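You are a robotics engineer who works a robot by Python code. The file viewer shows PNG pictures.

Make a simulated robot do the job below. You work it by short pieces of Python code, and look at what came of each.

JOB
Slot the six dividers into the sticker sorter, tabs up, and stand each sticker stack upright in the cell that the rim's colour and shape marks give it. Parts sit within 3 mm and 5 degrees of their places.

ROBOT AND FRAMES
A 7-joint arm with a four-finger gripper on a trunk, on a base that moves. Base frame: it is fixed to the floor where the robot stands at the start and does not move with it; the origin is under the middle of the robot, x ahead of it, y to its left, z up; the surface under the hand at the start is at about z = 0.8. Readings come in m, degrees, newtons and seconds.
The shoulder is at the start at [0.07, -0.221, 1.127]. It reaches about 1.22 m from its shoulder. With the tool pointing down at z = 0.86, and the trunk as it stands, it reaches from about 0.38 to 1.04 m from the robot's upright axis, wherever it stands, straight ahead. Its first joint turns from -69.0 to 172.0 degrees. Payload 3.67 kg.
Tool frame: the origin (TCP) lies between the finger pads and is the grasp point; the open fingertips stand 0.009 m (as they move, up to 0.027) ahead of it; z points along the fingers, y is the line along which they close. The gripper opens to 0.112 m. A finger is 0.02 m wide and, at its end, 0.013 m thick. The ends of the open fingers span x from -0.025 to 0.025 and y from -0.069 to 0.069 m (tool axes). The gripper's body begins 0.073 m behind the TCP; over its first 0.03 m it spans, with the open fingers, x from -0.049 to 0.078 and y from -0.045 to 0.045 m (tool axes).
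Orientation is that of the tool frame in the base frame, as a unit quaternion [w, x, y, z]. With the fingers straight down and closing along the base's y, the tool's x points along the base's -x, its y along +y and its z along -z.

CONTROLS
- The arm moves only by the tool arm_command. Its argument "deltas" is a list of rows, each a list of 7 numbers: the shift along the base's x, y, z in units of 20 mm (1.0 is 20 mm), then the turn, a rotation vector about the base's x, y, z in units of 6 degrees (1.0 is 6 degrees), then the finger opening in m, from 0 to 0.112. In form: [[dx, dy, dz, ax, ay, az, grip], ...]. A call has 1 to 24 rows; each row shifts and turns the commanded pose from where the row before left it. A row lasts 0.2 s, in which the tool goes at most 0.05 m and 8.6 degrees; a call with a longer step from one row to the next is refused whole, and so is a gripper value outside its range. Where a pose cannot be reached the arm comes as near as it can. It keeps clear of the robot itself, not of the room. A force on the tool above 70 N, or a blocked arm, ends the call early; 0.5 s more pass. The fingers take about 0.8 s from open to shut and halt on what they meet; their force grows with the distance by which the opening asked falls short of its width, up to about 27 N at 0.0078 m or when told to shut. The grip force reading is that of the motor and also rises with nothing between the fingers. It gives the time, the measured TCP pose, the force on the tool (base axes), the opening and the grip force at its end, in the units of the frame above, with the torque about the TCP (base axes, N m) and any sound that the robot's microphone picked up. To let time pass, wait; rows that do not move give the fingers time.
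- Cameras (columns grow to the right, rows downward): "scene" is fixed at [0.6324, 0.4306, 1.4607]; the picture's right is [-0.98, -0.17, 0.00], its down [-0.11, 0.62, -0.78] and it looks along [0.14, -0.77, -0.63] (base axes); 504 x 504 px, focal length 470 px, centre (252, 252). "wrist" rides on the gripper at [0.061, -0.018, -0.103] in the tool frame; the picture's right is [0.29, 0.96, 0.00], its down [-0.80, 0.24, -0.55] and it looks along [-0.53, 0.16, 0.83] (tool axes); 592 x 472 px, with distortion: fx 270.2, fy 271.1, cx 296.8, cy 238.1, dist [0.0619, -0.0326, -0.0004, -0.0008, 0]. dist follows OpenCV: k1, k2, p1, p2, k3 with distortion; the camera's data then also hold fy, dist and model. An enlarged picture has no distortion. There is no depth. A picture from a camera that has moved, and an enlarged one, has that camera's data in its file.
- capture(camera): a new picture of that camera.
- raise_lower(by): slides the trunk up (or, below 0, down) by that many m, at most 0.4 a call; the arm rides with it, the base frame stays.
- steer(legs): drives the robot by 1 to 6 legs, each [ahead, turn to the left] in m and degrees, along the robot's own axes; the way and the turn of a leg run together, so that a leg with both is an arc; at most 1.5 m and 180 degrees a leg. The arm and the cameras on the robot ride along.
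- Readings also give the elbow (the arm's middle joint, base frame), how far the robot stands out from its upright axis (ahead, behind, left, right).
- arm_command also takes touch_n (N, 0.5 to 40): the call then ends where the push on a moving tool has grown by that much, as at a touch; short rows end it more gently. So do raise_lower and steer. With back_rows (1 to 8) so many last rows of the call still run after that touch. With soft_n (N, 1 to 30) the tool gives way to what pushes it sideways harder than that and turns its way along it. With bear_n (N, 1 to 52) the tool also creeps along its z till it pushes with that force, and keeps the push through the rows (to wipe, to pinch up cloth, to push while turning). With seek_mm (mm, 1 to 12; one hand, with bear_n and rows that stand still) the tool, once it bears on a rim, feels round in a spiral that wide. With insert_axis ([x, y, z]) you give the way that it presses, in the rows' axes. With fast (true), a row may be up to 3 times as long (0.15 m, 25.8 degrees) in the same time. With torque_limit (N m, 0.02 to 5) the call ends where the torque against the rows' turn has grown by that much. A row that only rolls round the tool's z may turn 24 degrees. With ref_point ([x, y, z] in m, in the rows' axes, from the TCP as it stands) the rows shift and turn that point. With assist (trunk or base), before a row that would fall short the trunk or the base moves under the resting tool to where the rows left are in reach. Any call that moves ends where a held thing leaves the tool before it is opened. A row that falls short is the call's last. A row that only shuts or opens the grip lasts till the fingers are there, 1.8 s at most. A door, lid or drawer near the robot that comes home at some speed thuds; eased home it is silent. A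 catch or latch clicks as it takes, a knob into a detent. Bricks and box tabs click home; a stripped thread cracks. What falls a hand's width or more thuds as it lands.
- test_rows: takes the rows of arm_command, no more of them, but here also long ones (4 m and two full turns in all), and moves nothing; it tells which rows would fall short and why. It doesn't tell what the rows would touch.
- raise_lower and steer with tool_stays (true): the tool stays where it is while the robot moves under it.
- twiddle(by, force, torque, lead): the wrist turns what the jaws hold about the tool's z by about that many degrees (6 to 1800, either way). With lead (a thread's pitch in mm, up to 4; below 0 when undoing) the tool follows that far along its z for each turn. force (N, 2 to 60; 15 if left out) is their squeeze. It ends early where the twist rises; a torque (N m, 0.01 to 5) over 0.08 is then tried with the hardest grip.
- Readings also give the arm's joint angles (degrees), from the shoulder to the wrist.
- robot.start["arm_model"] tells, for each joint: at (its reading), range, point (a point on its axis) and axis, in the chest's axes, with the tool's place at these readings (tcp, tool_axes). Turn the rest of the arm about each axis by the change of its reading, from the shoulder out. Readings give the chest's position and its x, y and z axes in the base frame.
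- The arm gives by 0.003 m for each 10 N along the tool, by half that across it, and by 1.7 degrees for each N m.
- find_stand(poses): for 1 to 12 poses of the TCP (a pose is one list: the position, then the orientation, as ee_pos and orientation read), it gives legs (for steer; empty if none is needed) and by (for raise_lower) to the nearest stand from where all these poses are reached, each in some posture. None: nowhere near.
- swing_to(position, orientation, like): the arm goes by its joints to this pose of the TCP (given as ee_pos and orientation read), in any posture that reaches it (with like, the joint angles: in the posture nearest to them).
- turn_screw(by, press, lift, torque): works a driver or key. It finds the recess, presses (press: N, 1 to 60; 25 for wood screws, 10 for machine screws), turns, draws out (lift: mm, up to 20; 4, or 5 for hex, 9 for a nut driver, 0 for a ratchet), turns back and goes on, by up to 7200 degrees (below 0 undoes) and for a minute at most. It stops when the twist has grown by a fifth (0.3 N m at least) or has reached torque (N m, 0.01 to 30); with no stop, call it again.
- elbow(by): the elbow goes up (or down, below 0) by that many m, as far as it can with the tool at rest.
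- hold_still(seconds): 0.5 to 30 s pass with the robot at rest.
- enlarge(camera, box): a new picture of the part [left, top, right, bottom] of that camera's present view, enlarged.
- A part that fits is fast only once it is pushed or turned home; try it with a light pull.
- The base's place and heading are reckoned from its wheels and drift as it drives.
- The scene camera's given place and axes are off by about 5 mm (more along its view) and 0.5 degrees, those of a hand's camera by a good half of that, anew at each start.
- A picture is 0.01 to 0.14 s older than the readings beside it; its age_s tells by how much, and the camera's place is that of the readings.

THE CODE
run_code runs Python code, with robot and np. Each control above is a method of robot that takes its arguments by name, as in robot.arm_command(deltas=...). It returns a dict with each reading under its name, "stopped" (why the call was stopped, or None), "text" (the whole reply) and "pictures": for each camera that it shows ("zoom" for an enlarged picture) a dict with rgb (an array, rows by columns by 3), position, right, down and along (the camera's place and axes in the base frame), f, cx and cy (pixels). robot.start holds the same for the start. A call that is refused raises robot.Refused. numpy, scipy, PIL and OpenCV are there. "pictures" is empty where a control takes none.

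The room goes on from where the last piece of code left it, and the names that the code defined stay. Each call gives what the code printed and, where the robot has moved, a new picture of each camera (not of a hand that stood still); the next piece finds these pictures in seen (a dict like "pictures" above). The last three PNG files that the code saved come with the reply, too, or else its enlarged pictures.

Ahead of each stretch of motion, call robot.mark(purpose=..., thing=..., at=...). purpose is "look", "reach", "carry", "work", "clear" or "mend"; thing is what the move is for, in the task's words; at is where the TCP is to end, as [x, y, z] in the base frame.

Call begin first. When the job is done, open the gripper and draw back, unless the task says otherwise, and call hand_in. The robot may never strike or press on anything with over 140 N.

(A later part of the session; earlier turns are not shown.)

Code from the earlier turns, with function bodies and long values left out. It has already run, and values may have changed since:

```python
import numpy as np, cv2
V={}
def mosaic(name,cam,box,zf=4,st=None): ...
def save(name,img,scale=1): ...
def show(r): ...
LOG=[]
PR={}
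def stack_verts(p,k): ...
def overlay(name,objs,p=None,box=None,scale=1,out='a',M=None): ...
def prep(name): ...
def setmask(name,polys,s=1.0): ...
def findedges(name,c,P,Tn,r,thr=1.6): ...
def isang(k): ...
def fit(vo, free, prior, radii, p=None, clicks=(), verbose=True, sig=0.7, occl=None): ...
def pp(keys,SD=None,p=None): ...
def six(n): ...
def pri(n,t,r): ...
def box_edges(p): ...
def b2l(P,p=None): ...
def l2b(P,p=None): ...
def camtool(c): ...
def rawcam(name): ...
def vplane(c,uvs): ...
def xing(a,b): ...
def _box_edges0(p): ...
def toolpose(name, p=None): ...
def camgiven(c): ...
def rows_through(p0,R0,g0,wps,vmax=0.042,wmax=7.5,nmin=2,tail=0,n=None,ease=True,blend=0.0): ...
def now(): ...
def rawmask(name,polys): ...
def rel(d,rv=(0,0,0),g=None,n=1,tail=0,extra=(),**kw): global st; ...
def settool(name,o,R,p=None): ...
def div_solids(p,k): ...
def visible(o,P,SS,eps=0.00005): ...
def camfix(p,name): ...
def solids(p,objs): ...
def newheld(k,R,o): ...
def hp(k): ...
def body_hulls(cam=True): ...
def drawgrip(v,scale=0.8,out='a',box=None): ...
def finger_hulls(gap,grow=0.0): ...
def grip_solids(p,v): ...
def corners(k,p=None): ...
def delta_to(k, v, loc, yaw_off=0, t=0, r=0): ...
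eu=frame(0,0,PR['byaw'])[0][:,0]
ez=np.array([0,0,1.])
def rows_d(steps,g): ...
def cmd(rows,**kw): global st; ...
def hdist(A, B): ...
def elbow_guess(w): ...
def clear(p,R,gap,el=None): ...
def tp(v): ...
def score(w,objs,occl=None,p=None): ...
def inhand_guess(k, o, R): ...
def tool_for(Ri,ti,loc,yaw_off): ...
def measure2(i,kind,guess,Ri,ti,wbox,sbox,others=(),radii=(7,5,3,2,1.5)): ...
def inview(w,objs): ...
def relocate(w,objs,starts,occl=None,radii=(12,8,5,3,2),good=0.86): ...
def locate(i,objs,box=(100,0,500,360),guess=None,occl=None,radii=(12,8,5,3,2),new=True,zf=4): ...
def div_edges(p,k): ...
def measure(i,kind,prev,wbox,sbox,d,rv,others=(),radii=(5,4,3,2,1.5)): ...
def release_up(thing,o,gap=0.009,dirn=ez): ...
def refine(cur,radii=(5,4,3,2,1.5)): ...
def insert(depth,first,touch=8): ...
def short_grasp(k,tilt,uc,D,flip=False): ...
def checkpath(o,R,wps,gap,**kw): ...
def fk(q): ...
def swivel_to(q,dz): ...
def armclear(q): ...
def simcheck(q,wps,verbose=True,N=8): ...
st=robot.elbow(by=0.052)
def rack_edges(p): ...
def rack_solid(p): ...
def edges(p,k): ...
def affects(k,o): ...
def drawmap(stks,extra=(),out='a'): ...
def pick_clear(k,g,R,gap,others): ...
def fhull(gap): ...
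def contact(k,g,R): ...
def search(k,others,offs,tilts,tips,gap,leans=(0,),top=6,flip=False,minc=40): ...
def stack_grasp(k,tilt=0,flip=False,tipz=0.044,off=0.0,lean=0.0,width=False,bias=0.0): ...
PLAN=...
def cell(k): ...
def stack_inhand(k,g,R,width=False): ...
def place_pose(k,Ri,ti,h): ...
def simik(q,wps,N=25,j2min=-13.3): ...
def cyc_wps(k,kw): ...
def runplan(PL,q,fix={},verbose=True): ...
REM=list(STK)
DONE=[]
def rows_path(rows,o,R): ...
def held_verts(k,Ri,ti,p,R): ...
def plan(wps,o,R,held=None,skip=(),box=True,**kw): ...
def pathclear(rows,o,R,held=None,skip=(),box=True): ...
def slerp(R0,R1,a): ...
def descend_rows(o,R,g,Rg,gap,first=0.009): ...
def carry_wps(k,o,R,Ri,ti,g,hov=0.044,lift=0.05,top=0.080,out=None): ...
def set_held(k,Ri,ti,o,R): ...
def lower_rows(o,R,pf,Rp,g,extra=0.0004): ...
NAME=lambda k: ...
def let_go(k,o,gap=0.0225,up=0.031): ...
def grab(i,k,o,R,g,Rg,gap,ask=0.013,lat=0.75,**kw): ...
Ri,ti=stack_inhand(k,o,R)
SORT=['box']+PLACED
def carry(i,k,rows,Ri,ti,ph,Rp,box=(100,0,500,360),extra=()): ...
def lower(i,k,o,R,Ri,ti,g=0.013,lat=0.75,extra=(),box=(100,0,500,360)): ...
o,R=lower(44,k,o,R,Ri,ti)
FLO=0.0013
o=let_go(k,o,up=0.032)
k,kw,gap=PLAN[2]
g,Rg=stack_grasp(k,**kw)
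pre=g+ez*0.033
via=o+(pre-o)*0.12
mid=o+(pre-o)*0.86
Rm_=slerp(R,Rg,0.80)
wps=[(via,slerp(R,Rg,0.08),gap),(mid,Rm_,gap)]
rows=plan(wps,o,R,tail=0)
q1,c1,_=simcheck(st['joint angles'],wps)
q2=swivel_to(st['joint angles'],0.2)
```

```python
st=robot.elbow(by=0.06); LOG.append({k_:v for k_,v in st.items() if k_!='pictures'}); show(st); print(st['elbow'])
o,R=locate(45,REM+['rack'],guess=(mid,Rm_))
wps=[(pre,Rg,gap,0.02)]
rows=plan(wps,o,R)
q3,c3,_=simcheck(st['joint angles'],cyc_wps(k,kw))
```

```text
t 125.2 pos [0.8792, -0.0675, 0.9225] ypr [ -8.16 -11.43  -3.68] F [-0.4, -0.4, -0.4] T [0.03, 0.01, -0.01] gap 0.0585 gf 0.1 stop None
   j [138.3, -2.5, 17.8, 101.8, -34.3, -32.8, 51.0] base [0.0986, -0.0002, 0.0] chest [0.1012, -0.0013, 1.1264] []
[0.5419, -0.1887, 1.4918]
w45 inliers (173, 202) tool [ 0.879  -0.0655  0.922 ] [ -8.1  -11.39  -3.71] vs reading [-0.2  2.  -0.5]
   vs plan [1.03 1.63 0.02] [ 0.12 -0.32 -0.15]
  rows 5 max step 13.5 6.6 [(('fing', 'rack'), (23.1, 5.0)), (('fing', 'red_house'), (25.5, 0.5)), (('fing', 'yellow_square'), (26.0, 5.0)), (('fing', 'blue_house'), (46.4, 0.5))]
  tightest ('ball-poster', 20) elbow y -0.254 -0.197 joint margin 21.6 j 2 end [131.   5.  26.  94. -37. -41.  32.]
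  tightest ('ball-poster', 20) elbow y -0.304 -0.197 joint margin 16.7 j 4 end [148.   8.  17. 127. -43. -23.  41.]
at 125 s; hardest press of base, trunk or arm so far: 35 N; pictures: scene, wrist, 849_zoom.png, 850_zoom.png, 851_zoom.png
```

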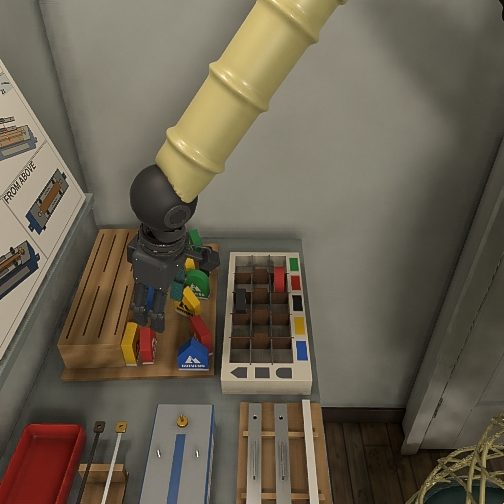

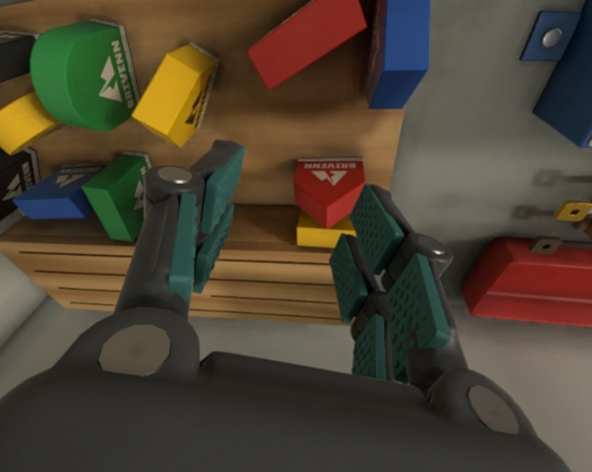

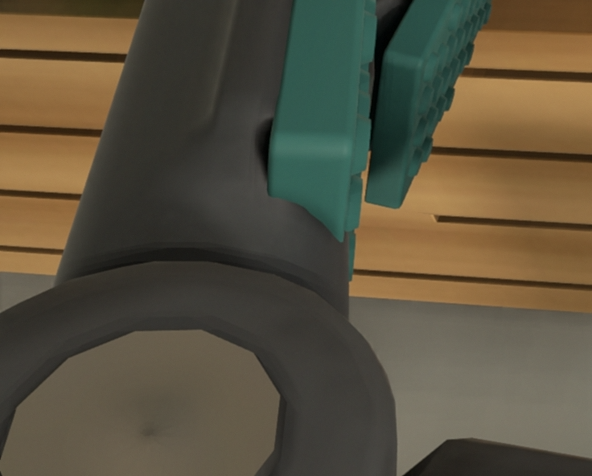

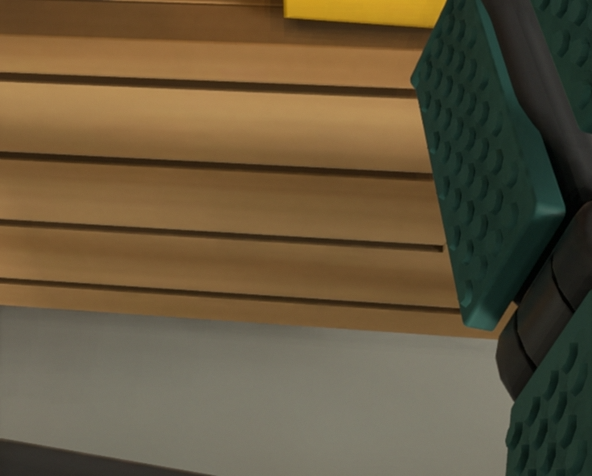

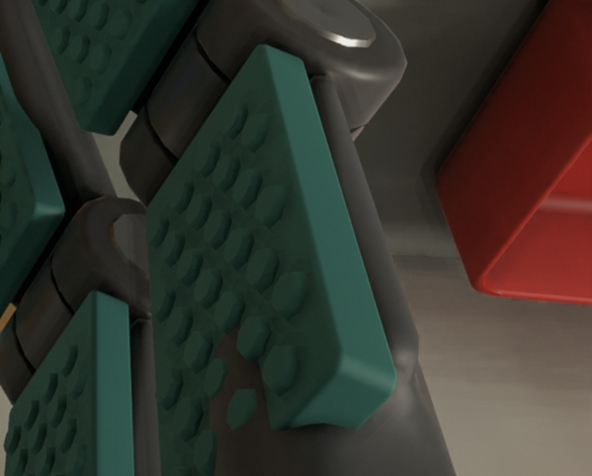

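```python
kw=dict(off=-0.020,tipz=0.0448,lean=6,width=True)
g,Rg=stack_grasp(k,**kw); pre=g+ez*0.027
oth=[x for x in REM if x!=k]
print(pick_clear(k,g,Rg,gap,oth),pick_clear(k,g,Rg,0.049,oth))
wps=[(pre,Rg,gap,0.02)]
rows=plan(wps,o,R)
assert pathclear(rows,o,R)[0][1][0]>9
cmd(rows); print(st['elbow'])
o,R=locate(46,REM+['rack'],box=(100,0,500,360),guess=(pre,Rg))
overlay('w46',REM+['rack'],scale=0.7,out='a')
```

```text
[('rack', 5.0), ('red_house', 6.9), ('blue_house', 39.4)] [('red_house', 2.7), ('rack', 4.4), ('blue_house', 39.0)]
  rows 5 max step 14.1 6.6 [(('fing', 'rack'), (18.6, 5.0)), (('fing', 'yellow_square'), (21.4, 5.0)), (('fing', 'red_house'), (24.1, 5.0)), (('fing', 'blue_house'), (46.1, 0.5))]
  tightest ('ball-poster', 20) elbow y -0.253 -0.196 joint margin 21.6 j 2 end [131.   5.  26.  94. -37. -40.  32.]
t 126.4 pos [0.9062, -0.0447, 0.9063] ypr [ 9.3  -5.52  0.01] F [-0.2, 0.6, -0.6] T [0.0, 0.0, 0.0] gap 0.0585 gf 0.0 stop None
   j [130.9, 5.0, 25.6, 94.3, -36.5, -40.5, 31.7] base [0.0986, -0.0002, 0.0] chest [0.1013, -0.001, 1.1264] []
[0.5859, -0.2526, 1.4447]
w46 inliers (109, 146) tool [ 0.9071 -0.0425  0.9065] [ 9.24 -5.5  -0.06] vs reading [0.9 2.2 0.2]
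   vs plan [ 0.04 -1.55 -0.75] [-0.14  0.48  0.17]
at 126 s; hardest press of base, trunk or arm so far: 35 N; pictures: scene, wrist, a.png
```

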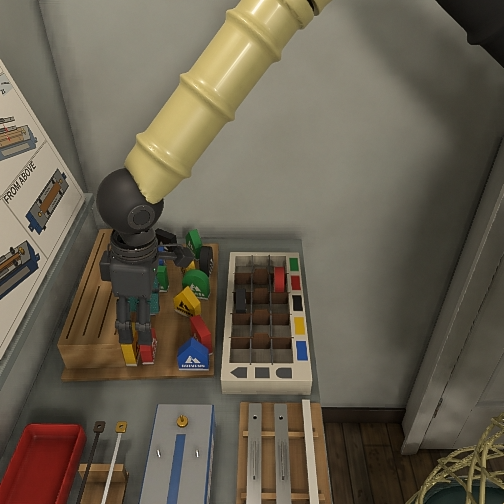

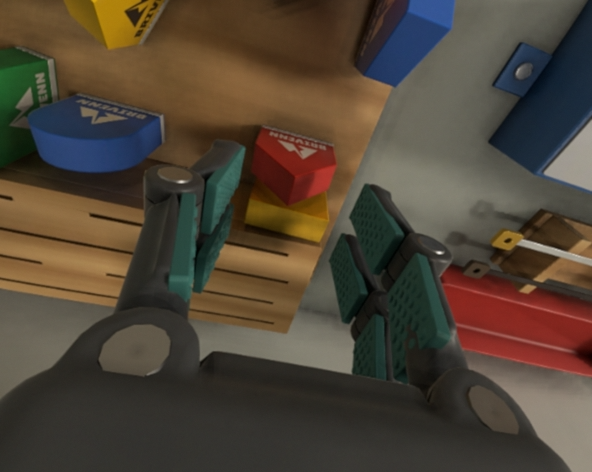

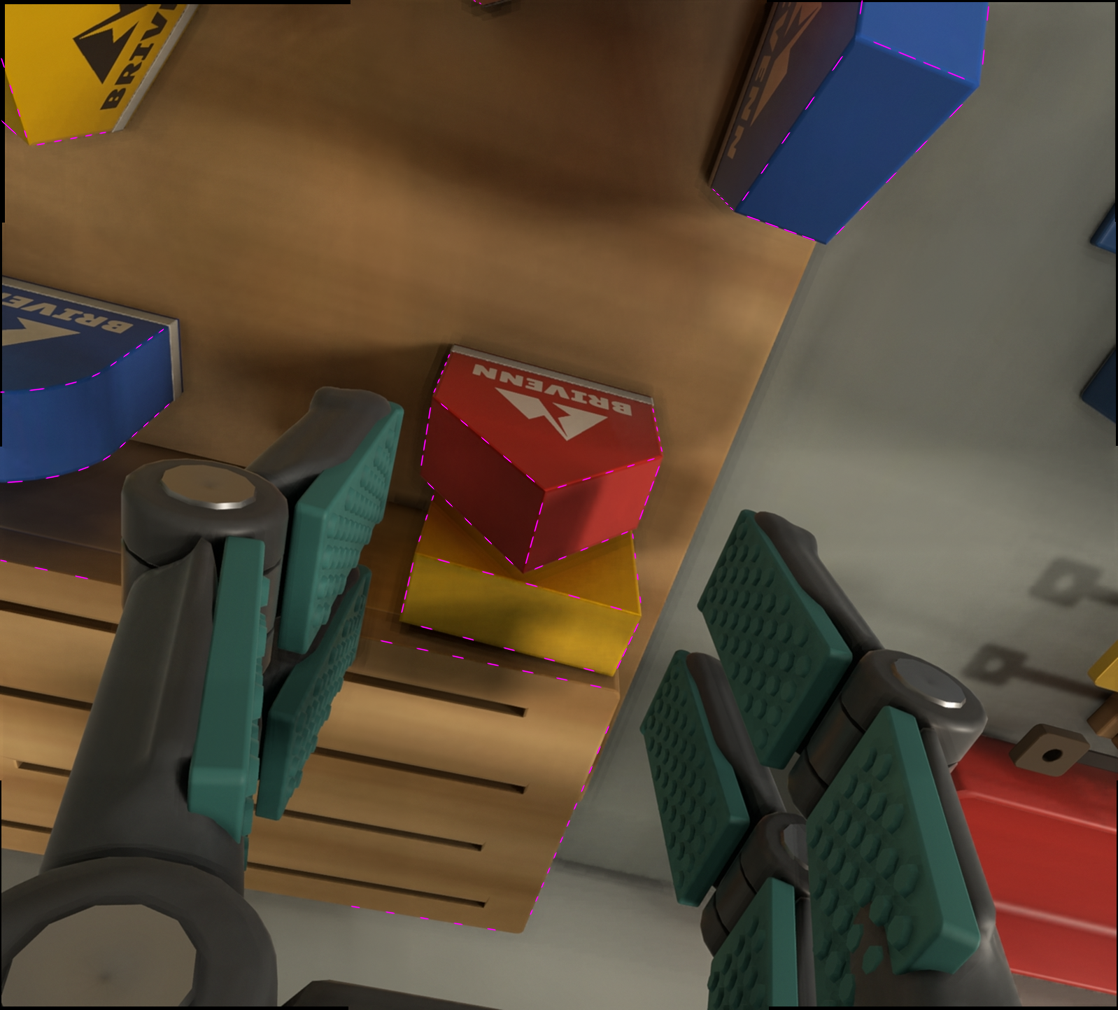

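```python
o,R=grab(47,k,o,R,g+[0,0.0004,0],Rg,gap,ask=0.044,lat=0.9)
Ri,ti=stack_inhand(k,o,R,width=True); print(ti*1000)
set_held(k,Ri,ti,o,R)
overlay('w47',REM+['rack'],scale=0.7,out='a')
```

```text
t 128.9 pos [0.9056, -0.0414, 0.8808] ypr [ 9.08 -6.21 -0.03] F [-0.5, 0.2, 0.3] T [0.0, 0.0, 0.0] gap 0.0499 gf 15.9 stop None
   j [129.4, 4.0, 24.5, 94.6, -37.0, -37.5, 32.4] base [0.0986, -0.0002, 0.0] chest [0.1011, -0.0009, 1.1264] []
w47 inliers (78, 95) tool [ 0.9062 -0.0406  0.8809] [ 9.19 -6.11  0.09] vs reading [0.6 0.8 0.1]
   vs plan [-0.81  0.02  0.56] [ 0.1  -0.09  0.14]
[-15.4451   0.4     72.5081]
at 129 s; hardest press of base, trunk or arm so far: 35 N; pictures: scene, wrist, a.png
```

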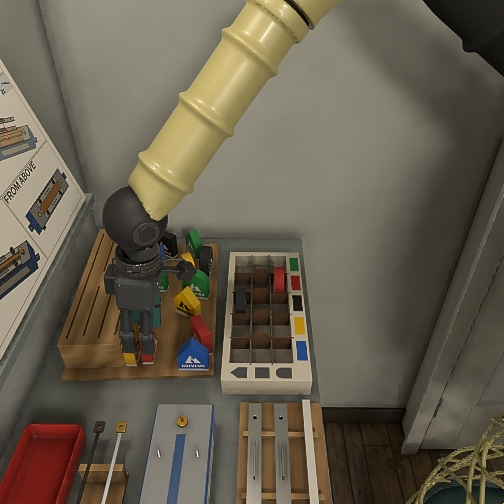

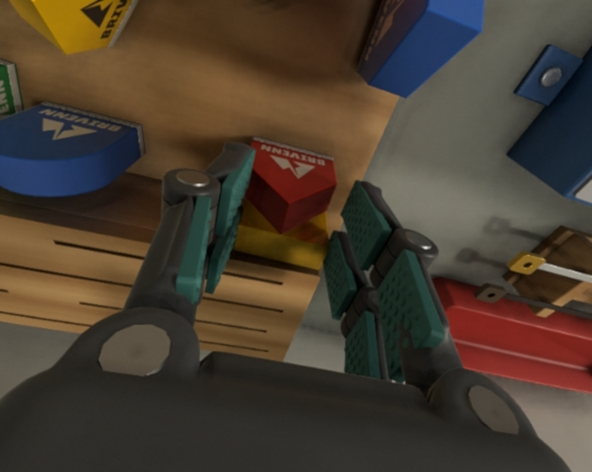

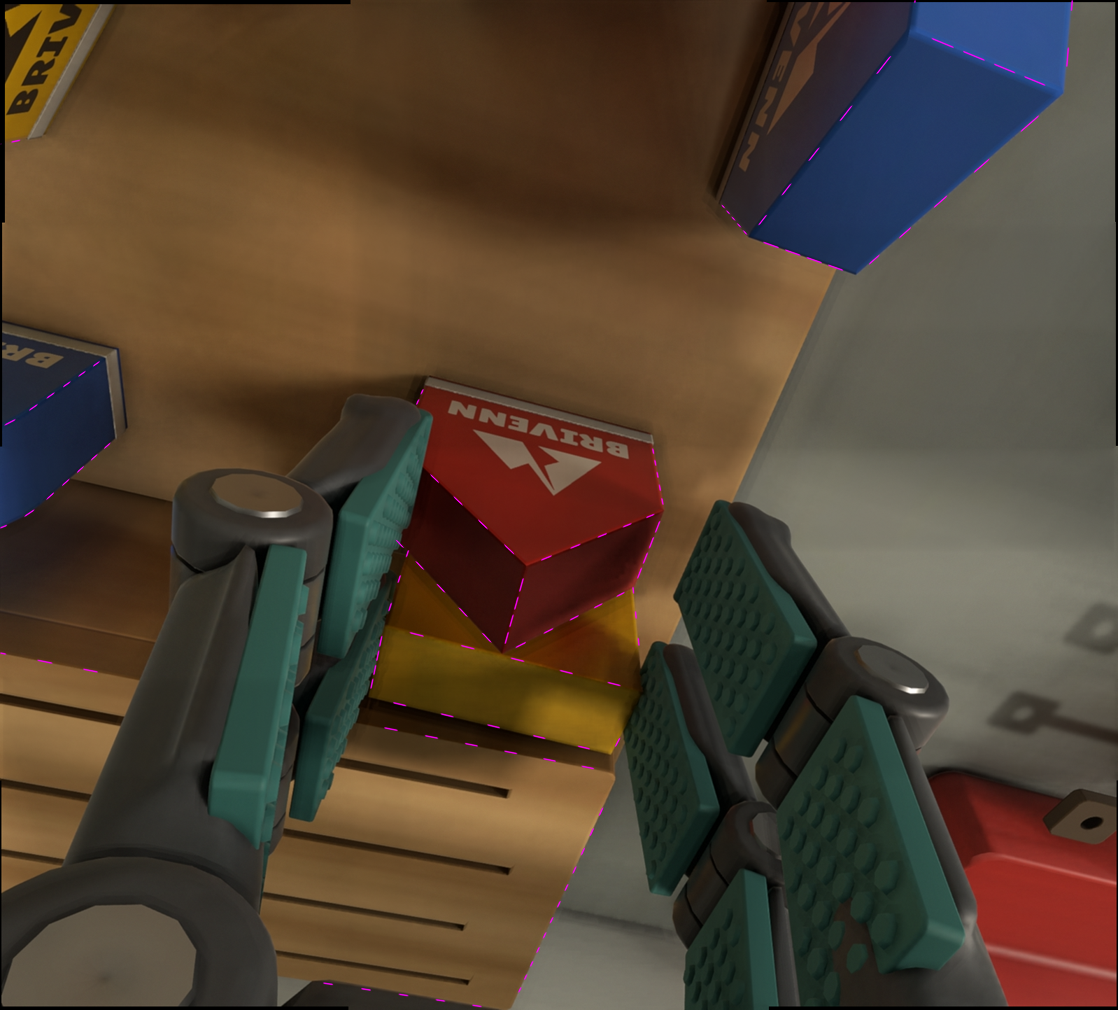

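```python
wps,ph,Rp=carry_wps(k,o,R,Ri,ti,0.044,out=-eu*0.002,lift=0.074,top=0.086)
rows=plan(wps,o,R,held=(k,Ri,ti))
print(np.array(rows).round(2))
pf,_=place_pose(k,Ri,ti,FLO)
print('lowest finger above floor',min((h@Rp.as_matrix().T+pf)[:,2].min() for h in fhull(0.05))-0.8104)
print([round(hdist(h@Rp.as_matrix().T+pf,stack_verts(PR,'black_house'))*1000) for h in fhull(0.056)])
```

```text
rows 13 max step 39.7 0.1 [(('held', 'rack'), (0.4, 0.5)), (('held', 'tabS'), (3.0, 13.0)), (('fing', 'red_house'), (5.0, 0.5)), (('fing', 'rack'), (5.4, 0.5))]
  tightest ('ball-shelf', 23) elbow y -0.304 -0.244 joint margin 16.5 j 4 end [149.   8.  17. 127. -42. -23.  40.]
[[-0.02 -0.    0.71  0.    0.    0.    0.04]
 [-0.04 -0.01  1.42  0.    0.    0.    0.04]
 [-0.04 -0.01  1.42  0.    0.    0.    0.04]
 [-1.22 -0.46  0.76 -0.   -0.    0.01  0.04]
 [-1.85 -0.71 -0.   -0.   -0.    0.01  0.04]
 [-1.85 -0.71 -0.   -0.   -0.    0.01  0.04]
 [-1.85 -0.71 -0.   -0.   -0.    0.01  0.04]
 [-1.85 -0.71 -0.   -0.   -0.    0.01  0.04]
 [-1.5  -0.57 -0.23 -0.   -0.    0.01  0.04]
 [-0.35 -0.13 -0.84 -0.   -0.    0.    0.04]
 [ 0.    0.   -0.76  0.    0.    0.    0.04]
 [ 0.    0.   -0.33  0.    0.    0.    0.04]
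 [ 0.    0.    0.    0.    0.    0.    0.04]]
lowest finger above floor 0.044088042924090964
[52, 57, 24, 33, 81, 90, 67, 78]
at 129 s; hardest press of base, trunk or arm so far: 35 N; pictures: none, as the robot has not moved
```

```python
wps,ph,Rp=carry_wps(k,o,R,Ri,ti,0.044,out=-eu*0.002,lift=0.082,top=0.091,hov=0.050)
rows=plan(wps,o,R,held=(k,Ri,ti))
print(np.array(rows)[:5].round(2))
o,R=carry(48,k,rows,Ri,ti,ph,Rp)
overlay('w48',SORT+DONE+[k],scale=0.7,out='a')
```

```text
rows 13 max step 40.3 0.1 [(('held', 'rack'), (0.3, 0.5)), (('fing', 'red_house'), (5.0, 0.5)), (('fing', 'rack'), (5.4, 0.5)), (('held', 'red_house'), (6.4, 2.0))]
  tightest ('ball-shelf', 23) elbow y -0.307 -0.245 joint margin 16.6 j 4 end [149.   8.  18. 127. -41. -24.  39.]
[[-0.02 -0.    0.72  0.    0.    0.    0.04]
 [-0.03 -0.01  1.44  0.    0.    0.    0.04]
 [-0.03 -0.01  1.44  0.    0.    0.    0.04]
 [-0.93 -0.35  0.95 -0.   -0.    0.    0.04]
 [-1.88 -0.72 -0.   -0.   -0.    0.01  0.04]]
t 130.7 pos [0.8386, -0.0668, 0.972] ypr [ 9.19 -6.79  0.03] F [0.1, -0.4, -0.4] T [-0.01, 0.01, 0.0] gap 0.0435 gf 0.0 stop stopped in row 7: the held thing left the tool; the commanded pose is now the measured one
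   j [141.5, 7.9, 24.9, 105.9, -36.2, -38.7, 33.4] base [0.0987, -0.0002, 0.0] chest [0.1027, 0.0006, 1.1288] []
[0.518, -0.2801, 1.5124]
w48 inliers (24, 75) tool [ 0.6947 -0.1207  0.9305] [ 9.23 -6.62  0.12] vs reading [-143.9  -53.9  -41.5]
   vs plan [-0.14  0.21  0.92] [ 0.2  -0.49 -0.23]
   stack vs cell [ 0.53  0.28 51.13]
at 131 s; hardest press of base, trunk or arm so far: 35 N; pictures: scene, wrist, a.png
```

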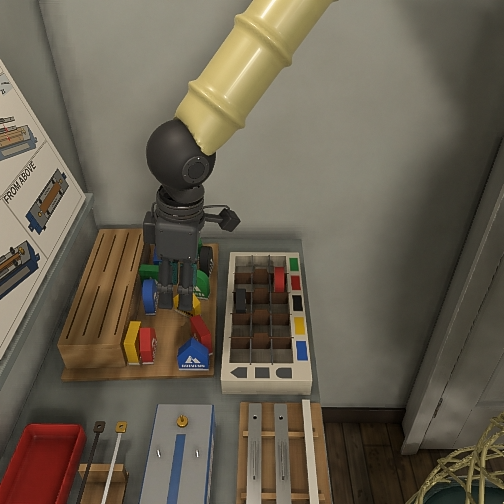

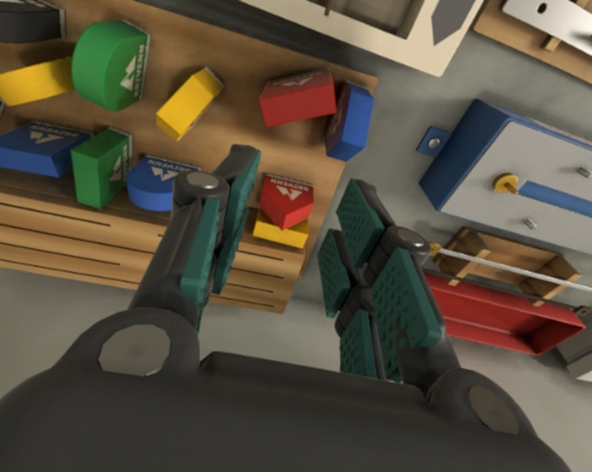

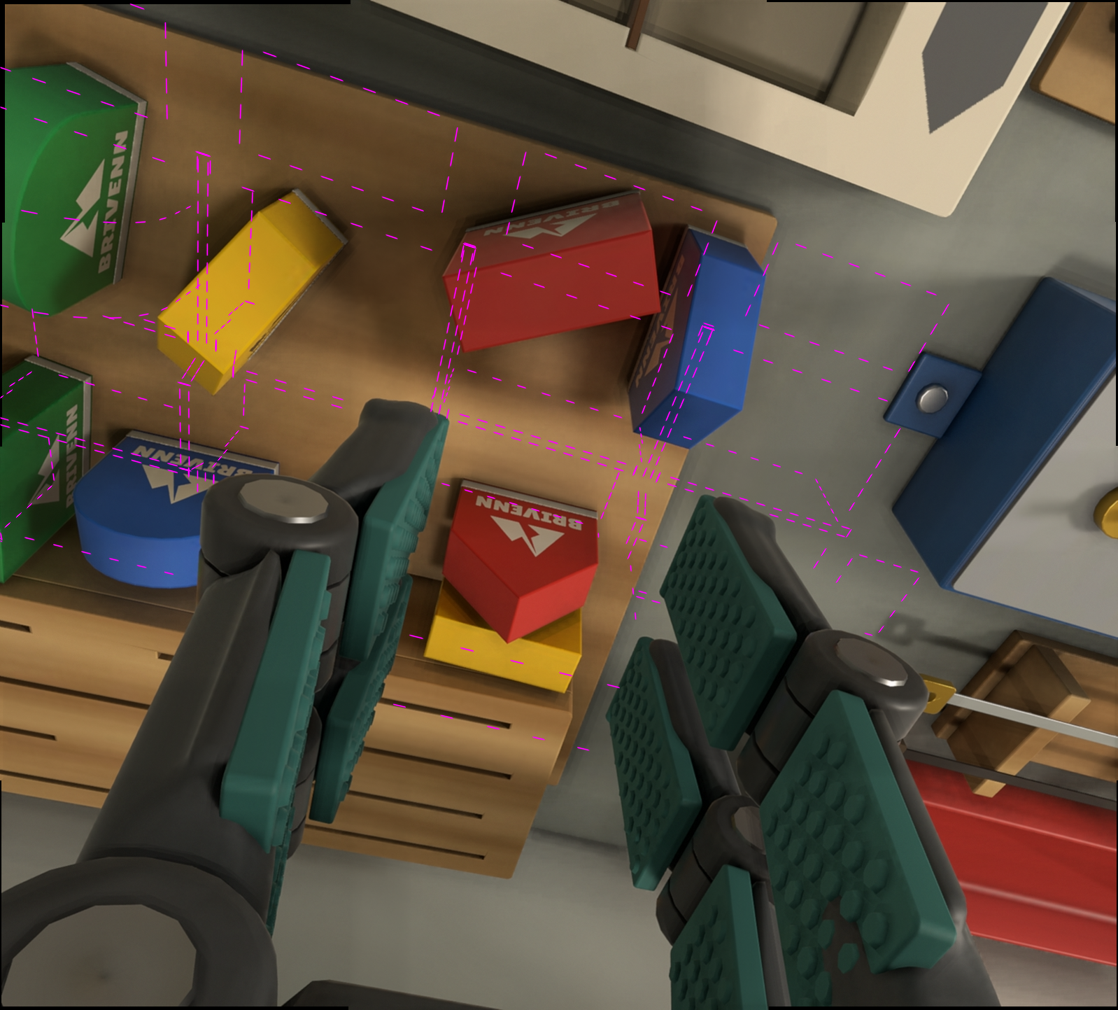

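```python
print(st['text'])
REM.append(k)
PR[k+'_x'],PR[k+'_y'],PR[k+'_a']=0.929,-0.0371,9.1; PR.pop(k+'_z')
o,R=locate(48,[x for x in REM if x not in(k,'red_house')]+['rack','box'],occl=REM+['rack','box'],new=False)
old={a+b:PR[a+b] for a in (k,'red_house') for b in ('_x','_y','_a')}
overlay('w48',REM+['rack'],box=(450,550,1000,1100),scale=1.8,out='a')
c=mosaic('s_tmp','scene',[105,300,189,384],6,st); save('b',c['rgb'],1.8)
save('c',V['w47']['rgb'][650:1250,400:1100],1.5)
```

```text
time_s: 130.7
ee_pos: [0.8386, -0.0668, 0.972]
orientation: [0.059, -0.08, 0.995, 0.005]
ft_force: [0.1, -0.4, -0.4]
torque: [-0.01, 0.01, 0.0]
finger_gap: 0.0435
gripper_force: 0.0
joint angles: [141.5, 7.9, 24.9, 105.9, -36.2, -38.7, 33.4]
elbow: [0.518, -0.2801, 1.5124]
joints allow a turn about the tool's z of: [120.0, -230.0]
trunk travel left (down, up): [-0.576, 0.264]
robot x, y, heading: [0.0987, -0.0002, 0.0]
stands out: [0.781, 0.28, 0.3, 0.357]
chest position: [0.1027, 0.0006, 1.1288]
chest axes: [[1.0, -0.002, -0.001], [0.002, 1.0, 0.0003], [0.001, -0.0003, 1.0]]
hardest press of base, trunk or arm so far: 35 N
stops so far: 1
stopped in row 7: the held thing left the tool; the commanded pose is now the measured one
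w48 inliers (200, 231) tool [ 0.8412 -0.0635  0.97  ] [ 9.26 -6.61  0.03] vs reading [ 2.6  3.3 -2. ]
at 131 s; hardest press of base, trunk or arm so far: 35 N; pictures: a.png, b.png, c.png
```

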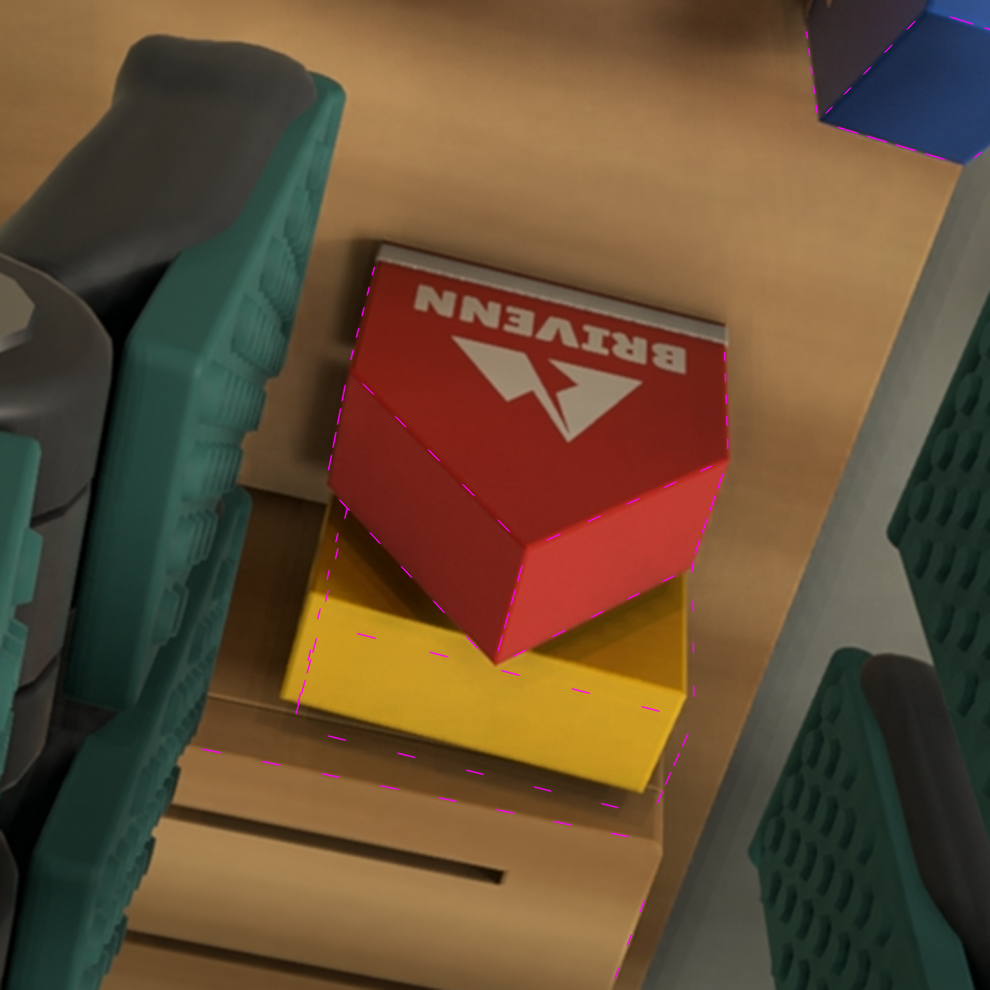

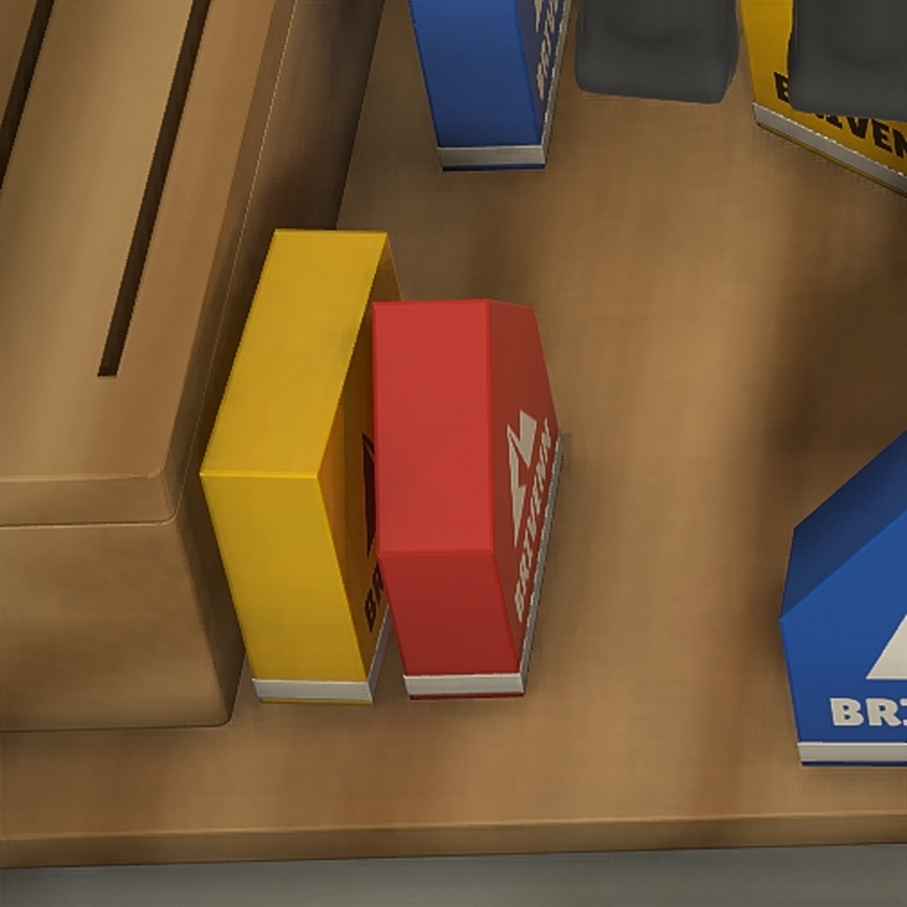

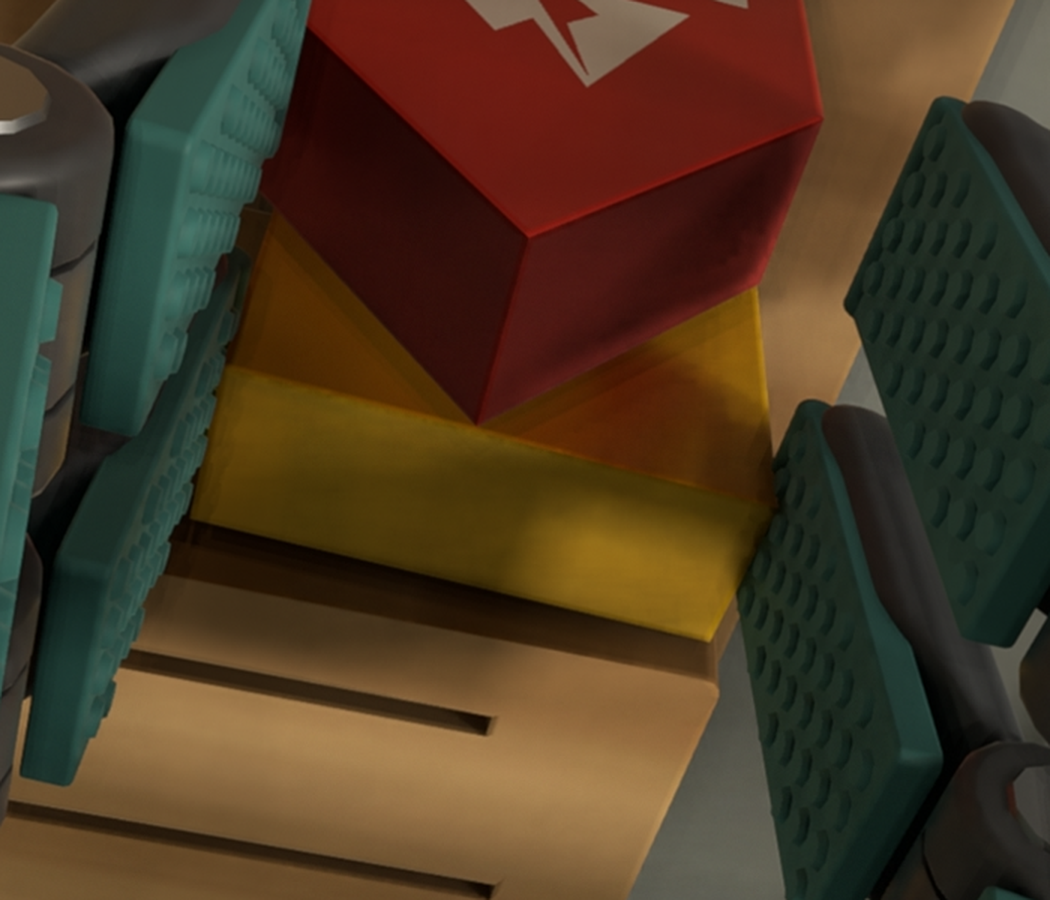

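```python
PR[k+'_x']-=0.003; PR[k+'_y']-=0.0015
fr=[a+b for a in (k,'red_house') for b in ('_x','_y','_a')]
objs=REM+['rack','box']
fit({'w48':objs},fr+six('w48'),{},(10,6,4,3,2),occl={'w48':objs})
print({a:(round(old[a],4),round(PR[a],4)) for a in fr})
overlay('w48',REM+['rack'],box=(450,550,1000,1100),scale=1.6,out='a')
o,R=tp('w48')
oth=[x for x in REM if x!=k]
print('gaps',hdist(stack_verts(PR,k),rack_solid(PR))*1000,hdist(stack_verts(PR,k),stack_verts(PR,'red_house'))*1000)
for lean in (4.5,6):
  for off in (-0.016,-0.018,-0.02):
    for tipz in (0.040,0.0415):
        g,Rg=stack_grasp(k,off=off,tipz=tipz,lean=lean,width=True)
        H=[h@Rg.as_matrix().T+g for h in fhull(0.05)]
        print(lean,off,tipz,'near/far tip',[round((H[j][:,2].min()-0.8104)*1000,1) for j in (0,2)],pick_clear(k,g,Rg,0.058,oth)[:2],pick_clear(k,g,Rg,0.049,oth)[:2],clear(g,Rg,0.05)[0])
```

```text
w48 300 med 0.37 in1 0.87 | 
{'yellow_square_x': (0.929, np.float64(0.9254)), 'yellow_square_y': (-0.0371, np.float64(-0.0401)), 'yellow_square_a': (9.1, np.float64(8.2181)), 'red_house_x': (np.float64(0.9037), np.float64(0.9038)), 'red_house_y': (np.float64(-0.0453), np.float64(-0.0451)), 'red_house_a': (np.float64(11.8399), np.float64(12.7423))}
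gaps 3.9823052596691633 2.24430843127942
4.5 -0.016 0.04 near/far tip [np.float64(39.4), np.float64(41.6)] [('rack', 4.0), ('red_house', 5.7)] [('red_house', 1.5), ('rack', 3.9)] ('ball-shelf', 14)
4.5 -0.016 0.0415 near/far tip [np.float64(40.9), np.float64(43.1)] [('rack', 4.0), ('red_house', 6.6)] [('red_house', 2.4), ('rack', 3.9)] ('ball-shelf', 14)
4.5 -0.018 0.04 near/far tip [np.float64(39.4), np.float64(41.6)] [('red_house', 5.8), ('rack', 6.0)] [('red_house', 1.6), ('rack', 5.9)] ('ball-shelf', 16)
4.5 -0.018 0.0415 near/far tip [np.float64(40.9), np.float64(43.1)] [('rack', 6.0), ('red_house', 6.7)] [('red_house', 2.5), ('rack', 5.9)] ('ball-shelf', 16)
4.5 -0.02 0.04 near/far tip [np.float64(39.4), np.float64(41.6)] [('red_house', 5.9), ('rack', 8.0)] [('red_house', 1.7), ('rack', 7.9)] ('ball-shelf', 18)
4.5 -0.02 0.0415 near/far tip [np.float64(40.9), np.float64(43.1)] [('red_house', 6.8), ('rack', 8.0)] [('red_house', 2.6), ('rack', 7.9)] ('ball-shelf', 18)
6 -0.016 0.04 near/far tip [np.float64(38.8), np.float64(41.7)] [('rack', 4.2), ('red_house', 5.4)] [('red_house', 1.2), ('rack', 4.1)] ('ball-shelf', 20)
6 -0.016 0.0415 near/far tip [np.float64(40.3), np.float64(43.2)] [('rack', 4.2), ('red_house', 6.4)] [('red_house', 2.2), ('rack', 4.1)] ('ball-shelf', 20)
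6 -0.018 0.04 near/far tip [np.float64(38.8), np.float64(41.7)] [('red_house', 5.6), ('rack', 6.2)] [('red_house', 1.4), ('rack', 6.1)] ('ball-shelf', 22)
6 -0.018 0.0415 near/far tip [np.float64(40.3), np.float64(43.2)] [('rack', 6.2), ('red_house', 6.5)] [('red_house', 2.3), ('rack', 6.1)] ('ball-shelf', 22)
6 -0.02 0.04 near/far tip [np.float64(38.8), np.float64(41.7)] [('red_house', 5.7), ('rack', 8.2)] [('red_house', 1.5), ('rack', 8.1)] ('ball-shelf', 24)
6 -0.02 0.0415 near/far tip [np.float64(40.3), np.float64(43.2)] [('red_house', 6.6), ('rack', 8.2)] [('red_house', 2.5), ('rack', 8.1)] ('ball-shelf', 24)
at 131 s; hardest press of base, trunk or arm so far: 35 N; pictures: a.png
```

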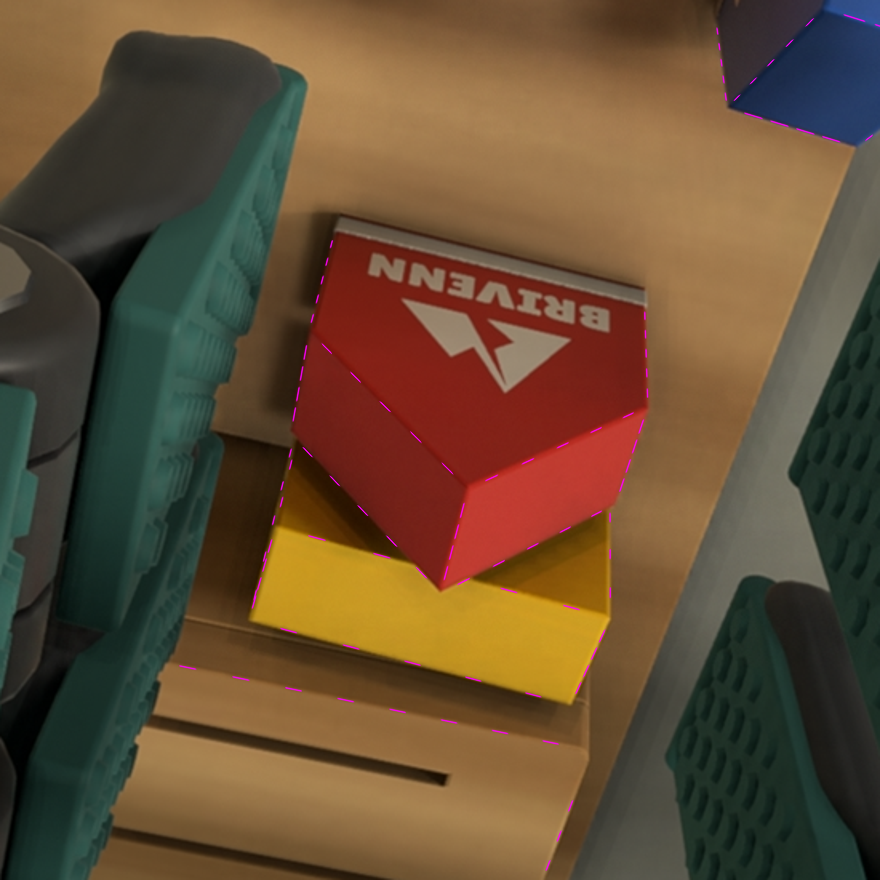

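```python
kw=dict(off=-0.017,tipz=0.0412,lean=6,width=True); gap=0.058
g,Rg=stack_grasp(k,**kw); pre=g+ez*0.027
via=pre+ez*0.012-eu*0.004
wps=[(via,Rg,gap,0.035),(pre,Rg,gap,0.02)]
rows=plan(wps,o,R)
assert pathclear(rows,o,R)[0][1][0]>9
robot.mark(purpose='mend',thing=NAME(k),at=list(g))
cmd(rows); print(st['elbow'])
objs=REM+['rack']
o,R=locate(49,objs,guess=(pre,Rg))
old={a:PR[a] for a in fr}
fit({'w48':REM+['rack','box'],'w49':objs},fr+six('w48')+six('w49'),{},(5,3,2))
print({a:(round(old[a],4),round(PR[a],4)) for a in fr})
o,R=tp('w49'); g,Rg=stack_grasp(k,**kw); print((o-g)*1000)
overlay('w49',REM+['rack'],box=(300,350,1300,1250),scale=1,out='a')
```

```text
rows 6 max step 29.1 0.4 [(('fing', 'rack'), (15.2, 5.0)), (('fing', 'yellow_square'), (17.6, 6.0)), (('fing', 'red_house'), (23.4, 5.0))]
  tightest ('ball-poster', 21) elbow y -0.274 -0.249 joint margin 27.8 j 2 end [131.   5.  25.  95. -36. -39.  32.]
t 132.1 pos [0.9031, -0.0446, 0.9066] ypr [ 8.15 -6.33  0.12] F [-0.4, 0.5, -0.1] T [0.01, -0.04, 0.0] gap 0.0577 gf 0.1 stop None
   j [131.6, 4.8, 24.8, 95.3, -36.2, -38.9, 32.7] base [0.0986, -0.0002, 0.0] chest [0.1014, -0.0, 1.127] []
[0.5829, -0.2495, 1.4477]
w49 inliers (116, 154) tool [ 0.9043 -0.0445  0.907 ] [ 8.18 -6.27  0.09] vs reading [1.2 0.1 0.4]
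   vs plan [-1.98 -1.26  3.32] [ 0.13 -0.25 -0.03]
w48 300 med 0.39 in1 0.86 | w49 152 med 0.37 in1 0.78 | 
{'yellow_square_x': (np.float64(0.9254), np.float64(0.9254)), 'yellow_square_y': (np.float64(-0.0401), np.float64(-0.0402)), 'yellow_square_a': (np.float64(8.2181), np.float64(8.2067)), 'red_house_x': (np.float64(0.9038), np.float64(0.9037)), 'red_house_y': (np.float64(-0.0451), np.float64(-0.0452)), 'red_house_a': (np.float64(12.7423), np.float64(12.5956))}
[-1.9745 -1.1974 30.3323]
at 132 s; hardest press of base, trunk or arm so far: 35 N; pictures: scene, wrist, a.png
```

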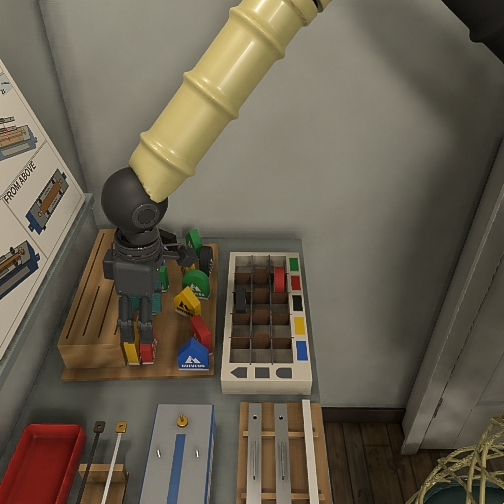

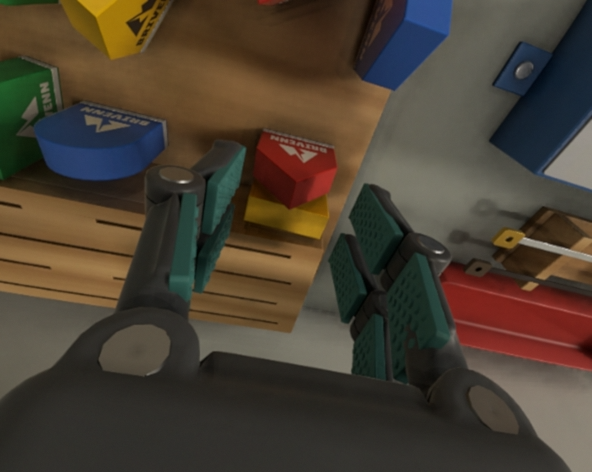

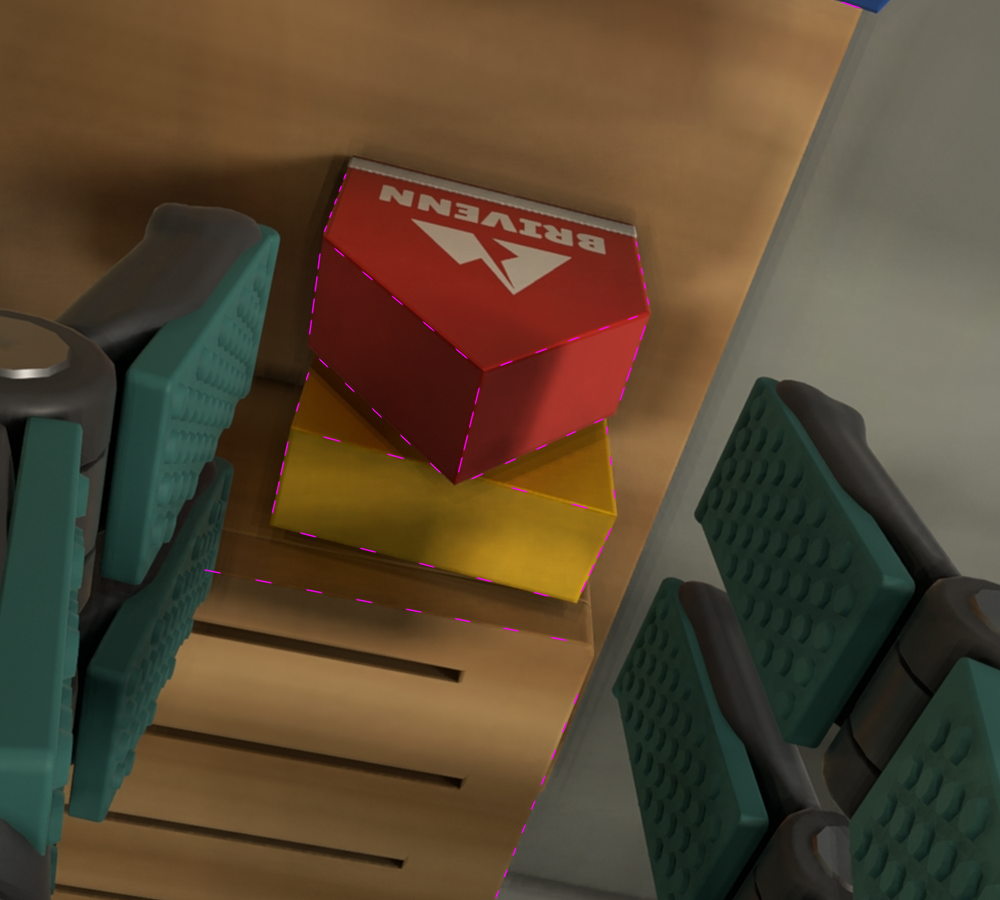

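```python
o,R=grab(50,k,o,R,g+[0.0004,0.0002,-0.0003],Rg,gap,ask=0.041,lat=0.95)
Ri,ti=stack_inhand(k,o,R,width=True); print(ti*1000)
set_held(k,Ri,ti,o,R)
H=[h@R.as_matrix().T+o for h in fhull(0.05)]
print('near/far tip',[round((H[j][:,2].min()-0.8104)*1000,1) for j in (0,2)],pick_clear(k,o,R,0.05,oth)[:2])
overlay('w50',REM+['rack'],box=(300,350,1300,1250),scale=1,out='a')
```

```text
t 134.2 pos [0.9056, -0.0446, 0.8754] ypr [ 8.03 -5.87  0.16] F [0.0, -0.5, 0.0] T [0.04, 0.02, -0.01] gap 0.05 gf 22.3 stop None
   j [129.0, 3.7, 24.0, 94.4, -36.2, -37.2, 32.7] base [0.0986, -0.0002, 0.0] chest [0.1014, -0.0002, 1.127] []
w50 inliers (75, 87) tool [ 0.9067 -0.0422  0.8745] [ 8.14 -5.85  0.07] vs reading [ 1.1  2.4 -0.9]
   vs plan [ 0.06  0.92 -1.88] [ 0.05  0.16 -0.06]
[-12.094    0.4     65.6882]
near/far tip [np.float64(37.8), np.float64(40.7)] [('red_house', 0.3), ('rack', 4.5)]
at 134 s; hardest press of base, trunk or arm so far: 35 N; pictures: scene, wrist, a.png
```

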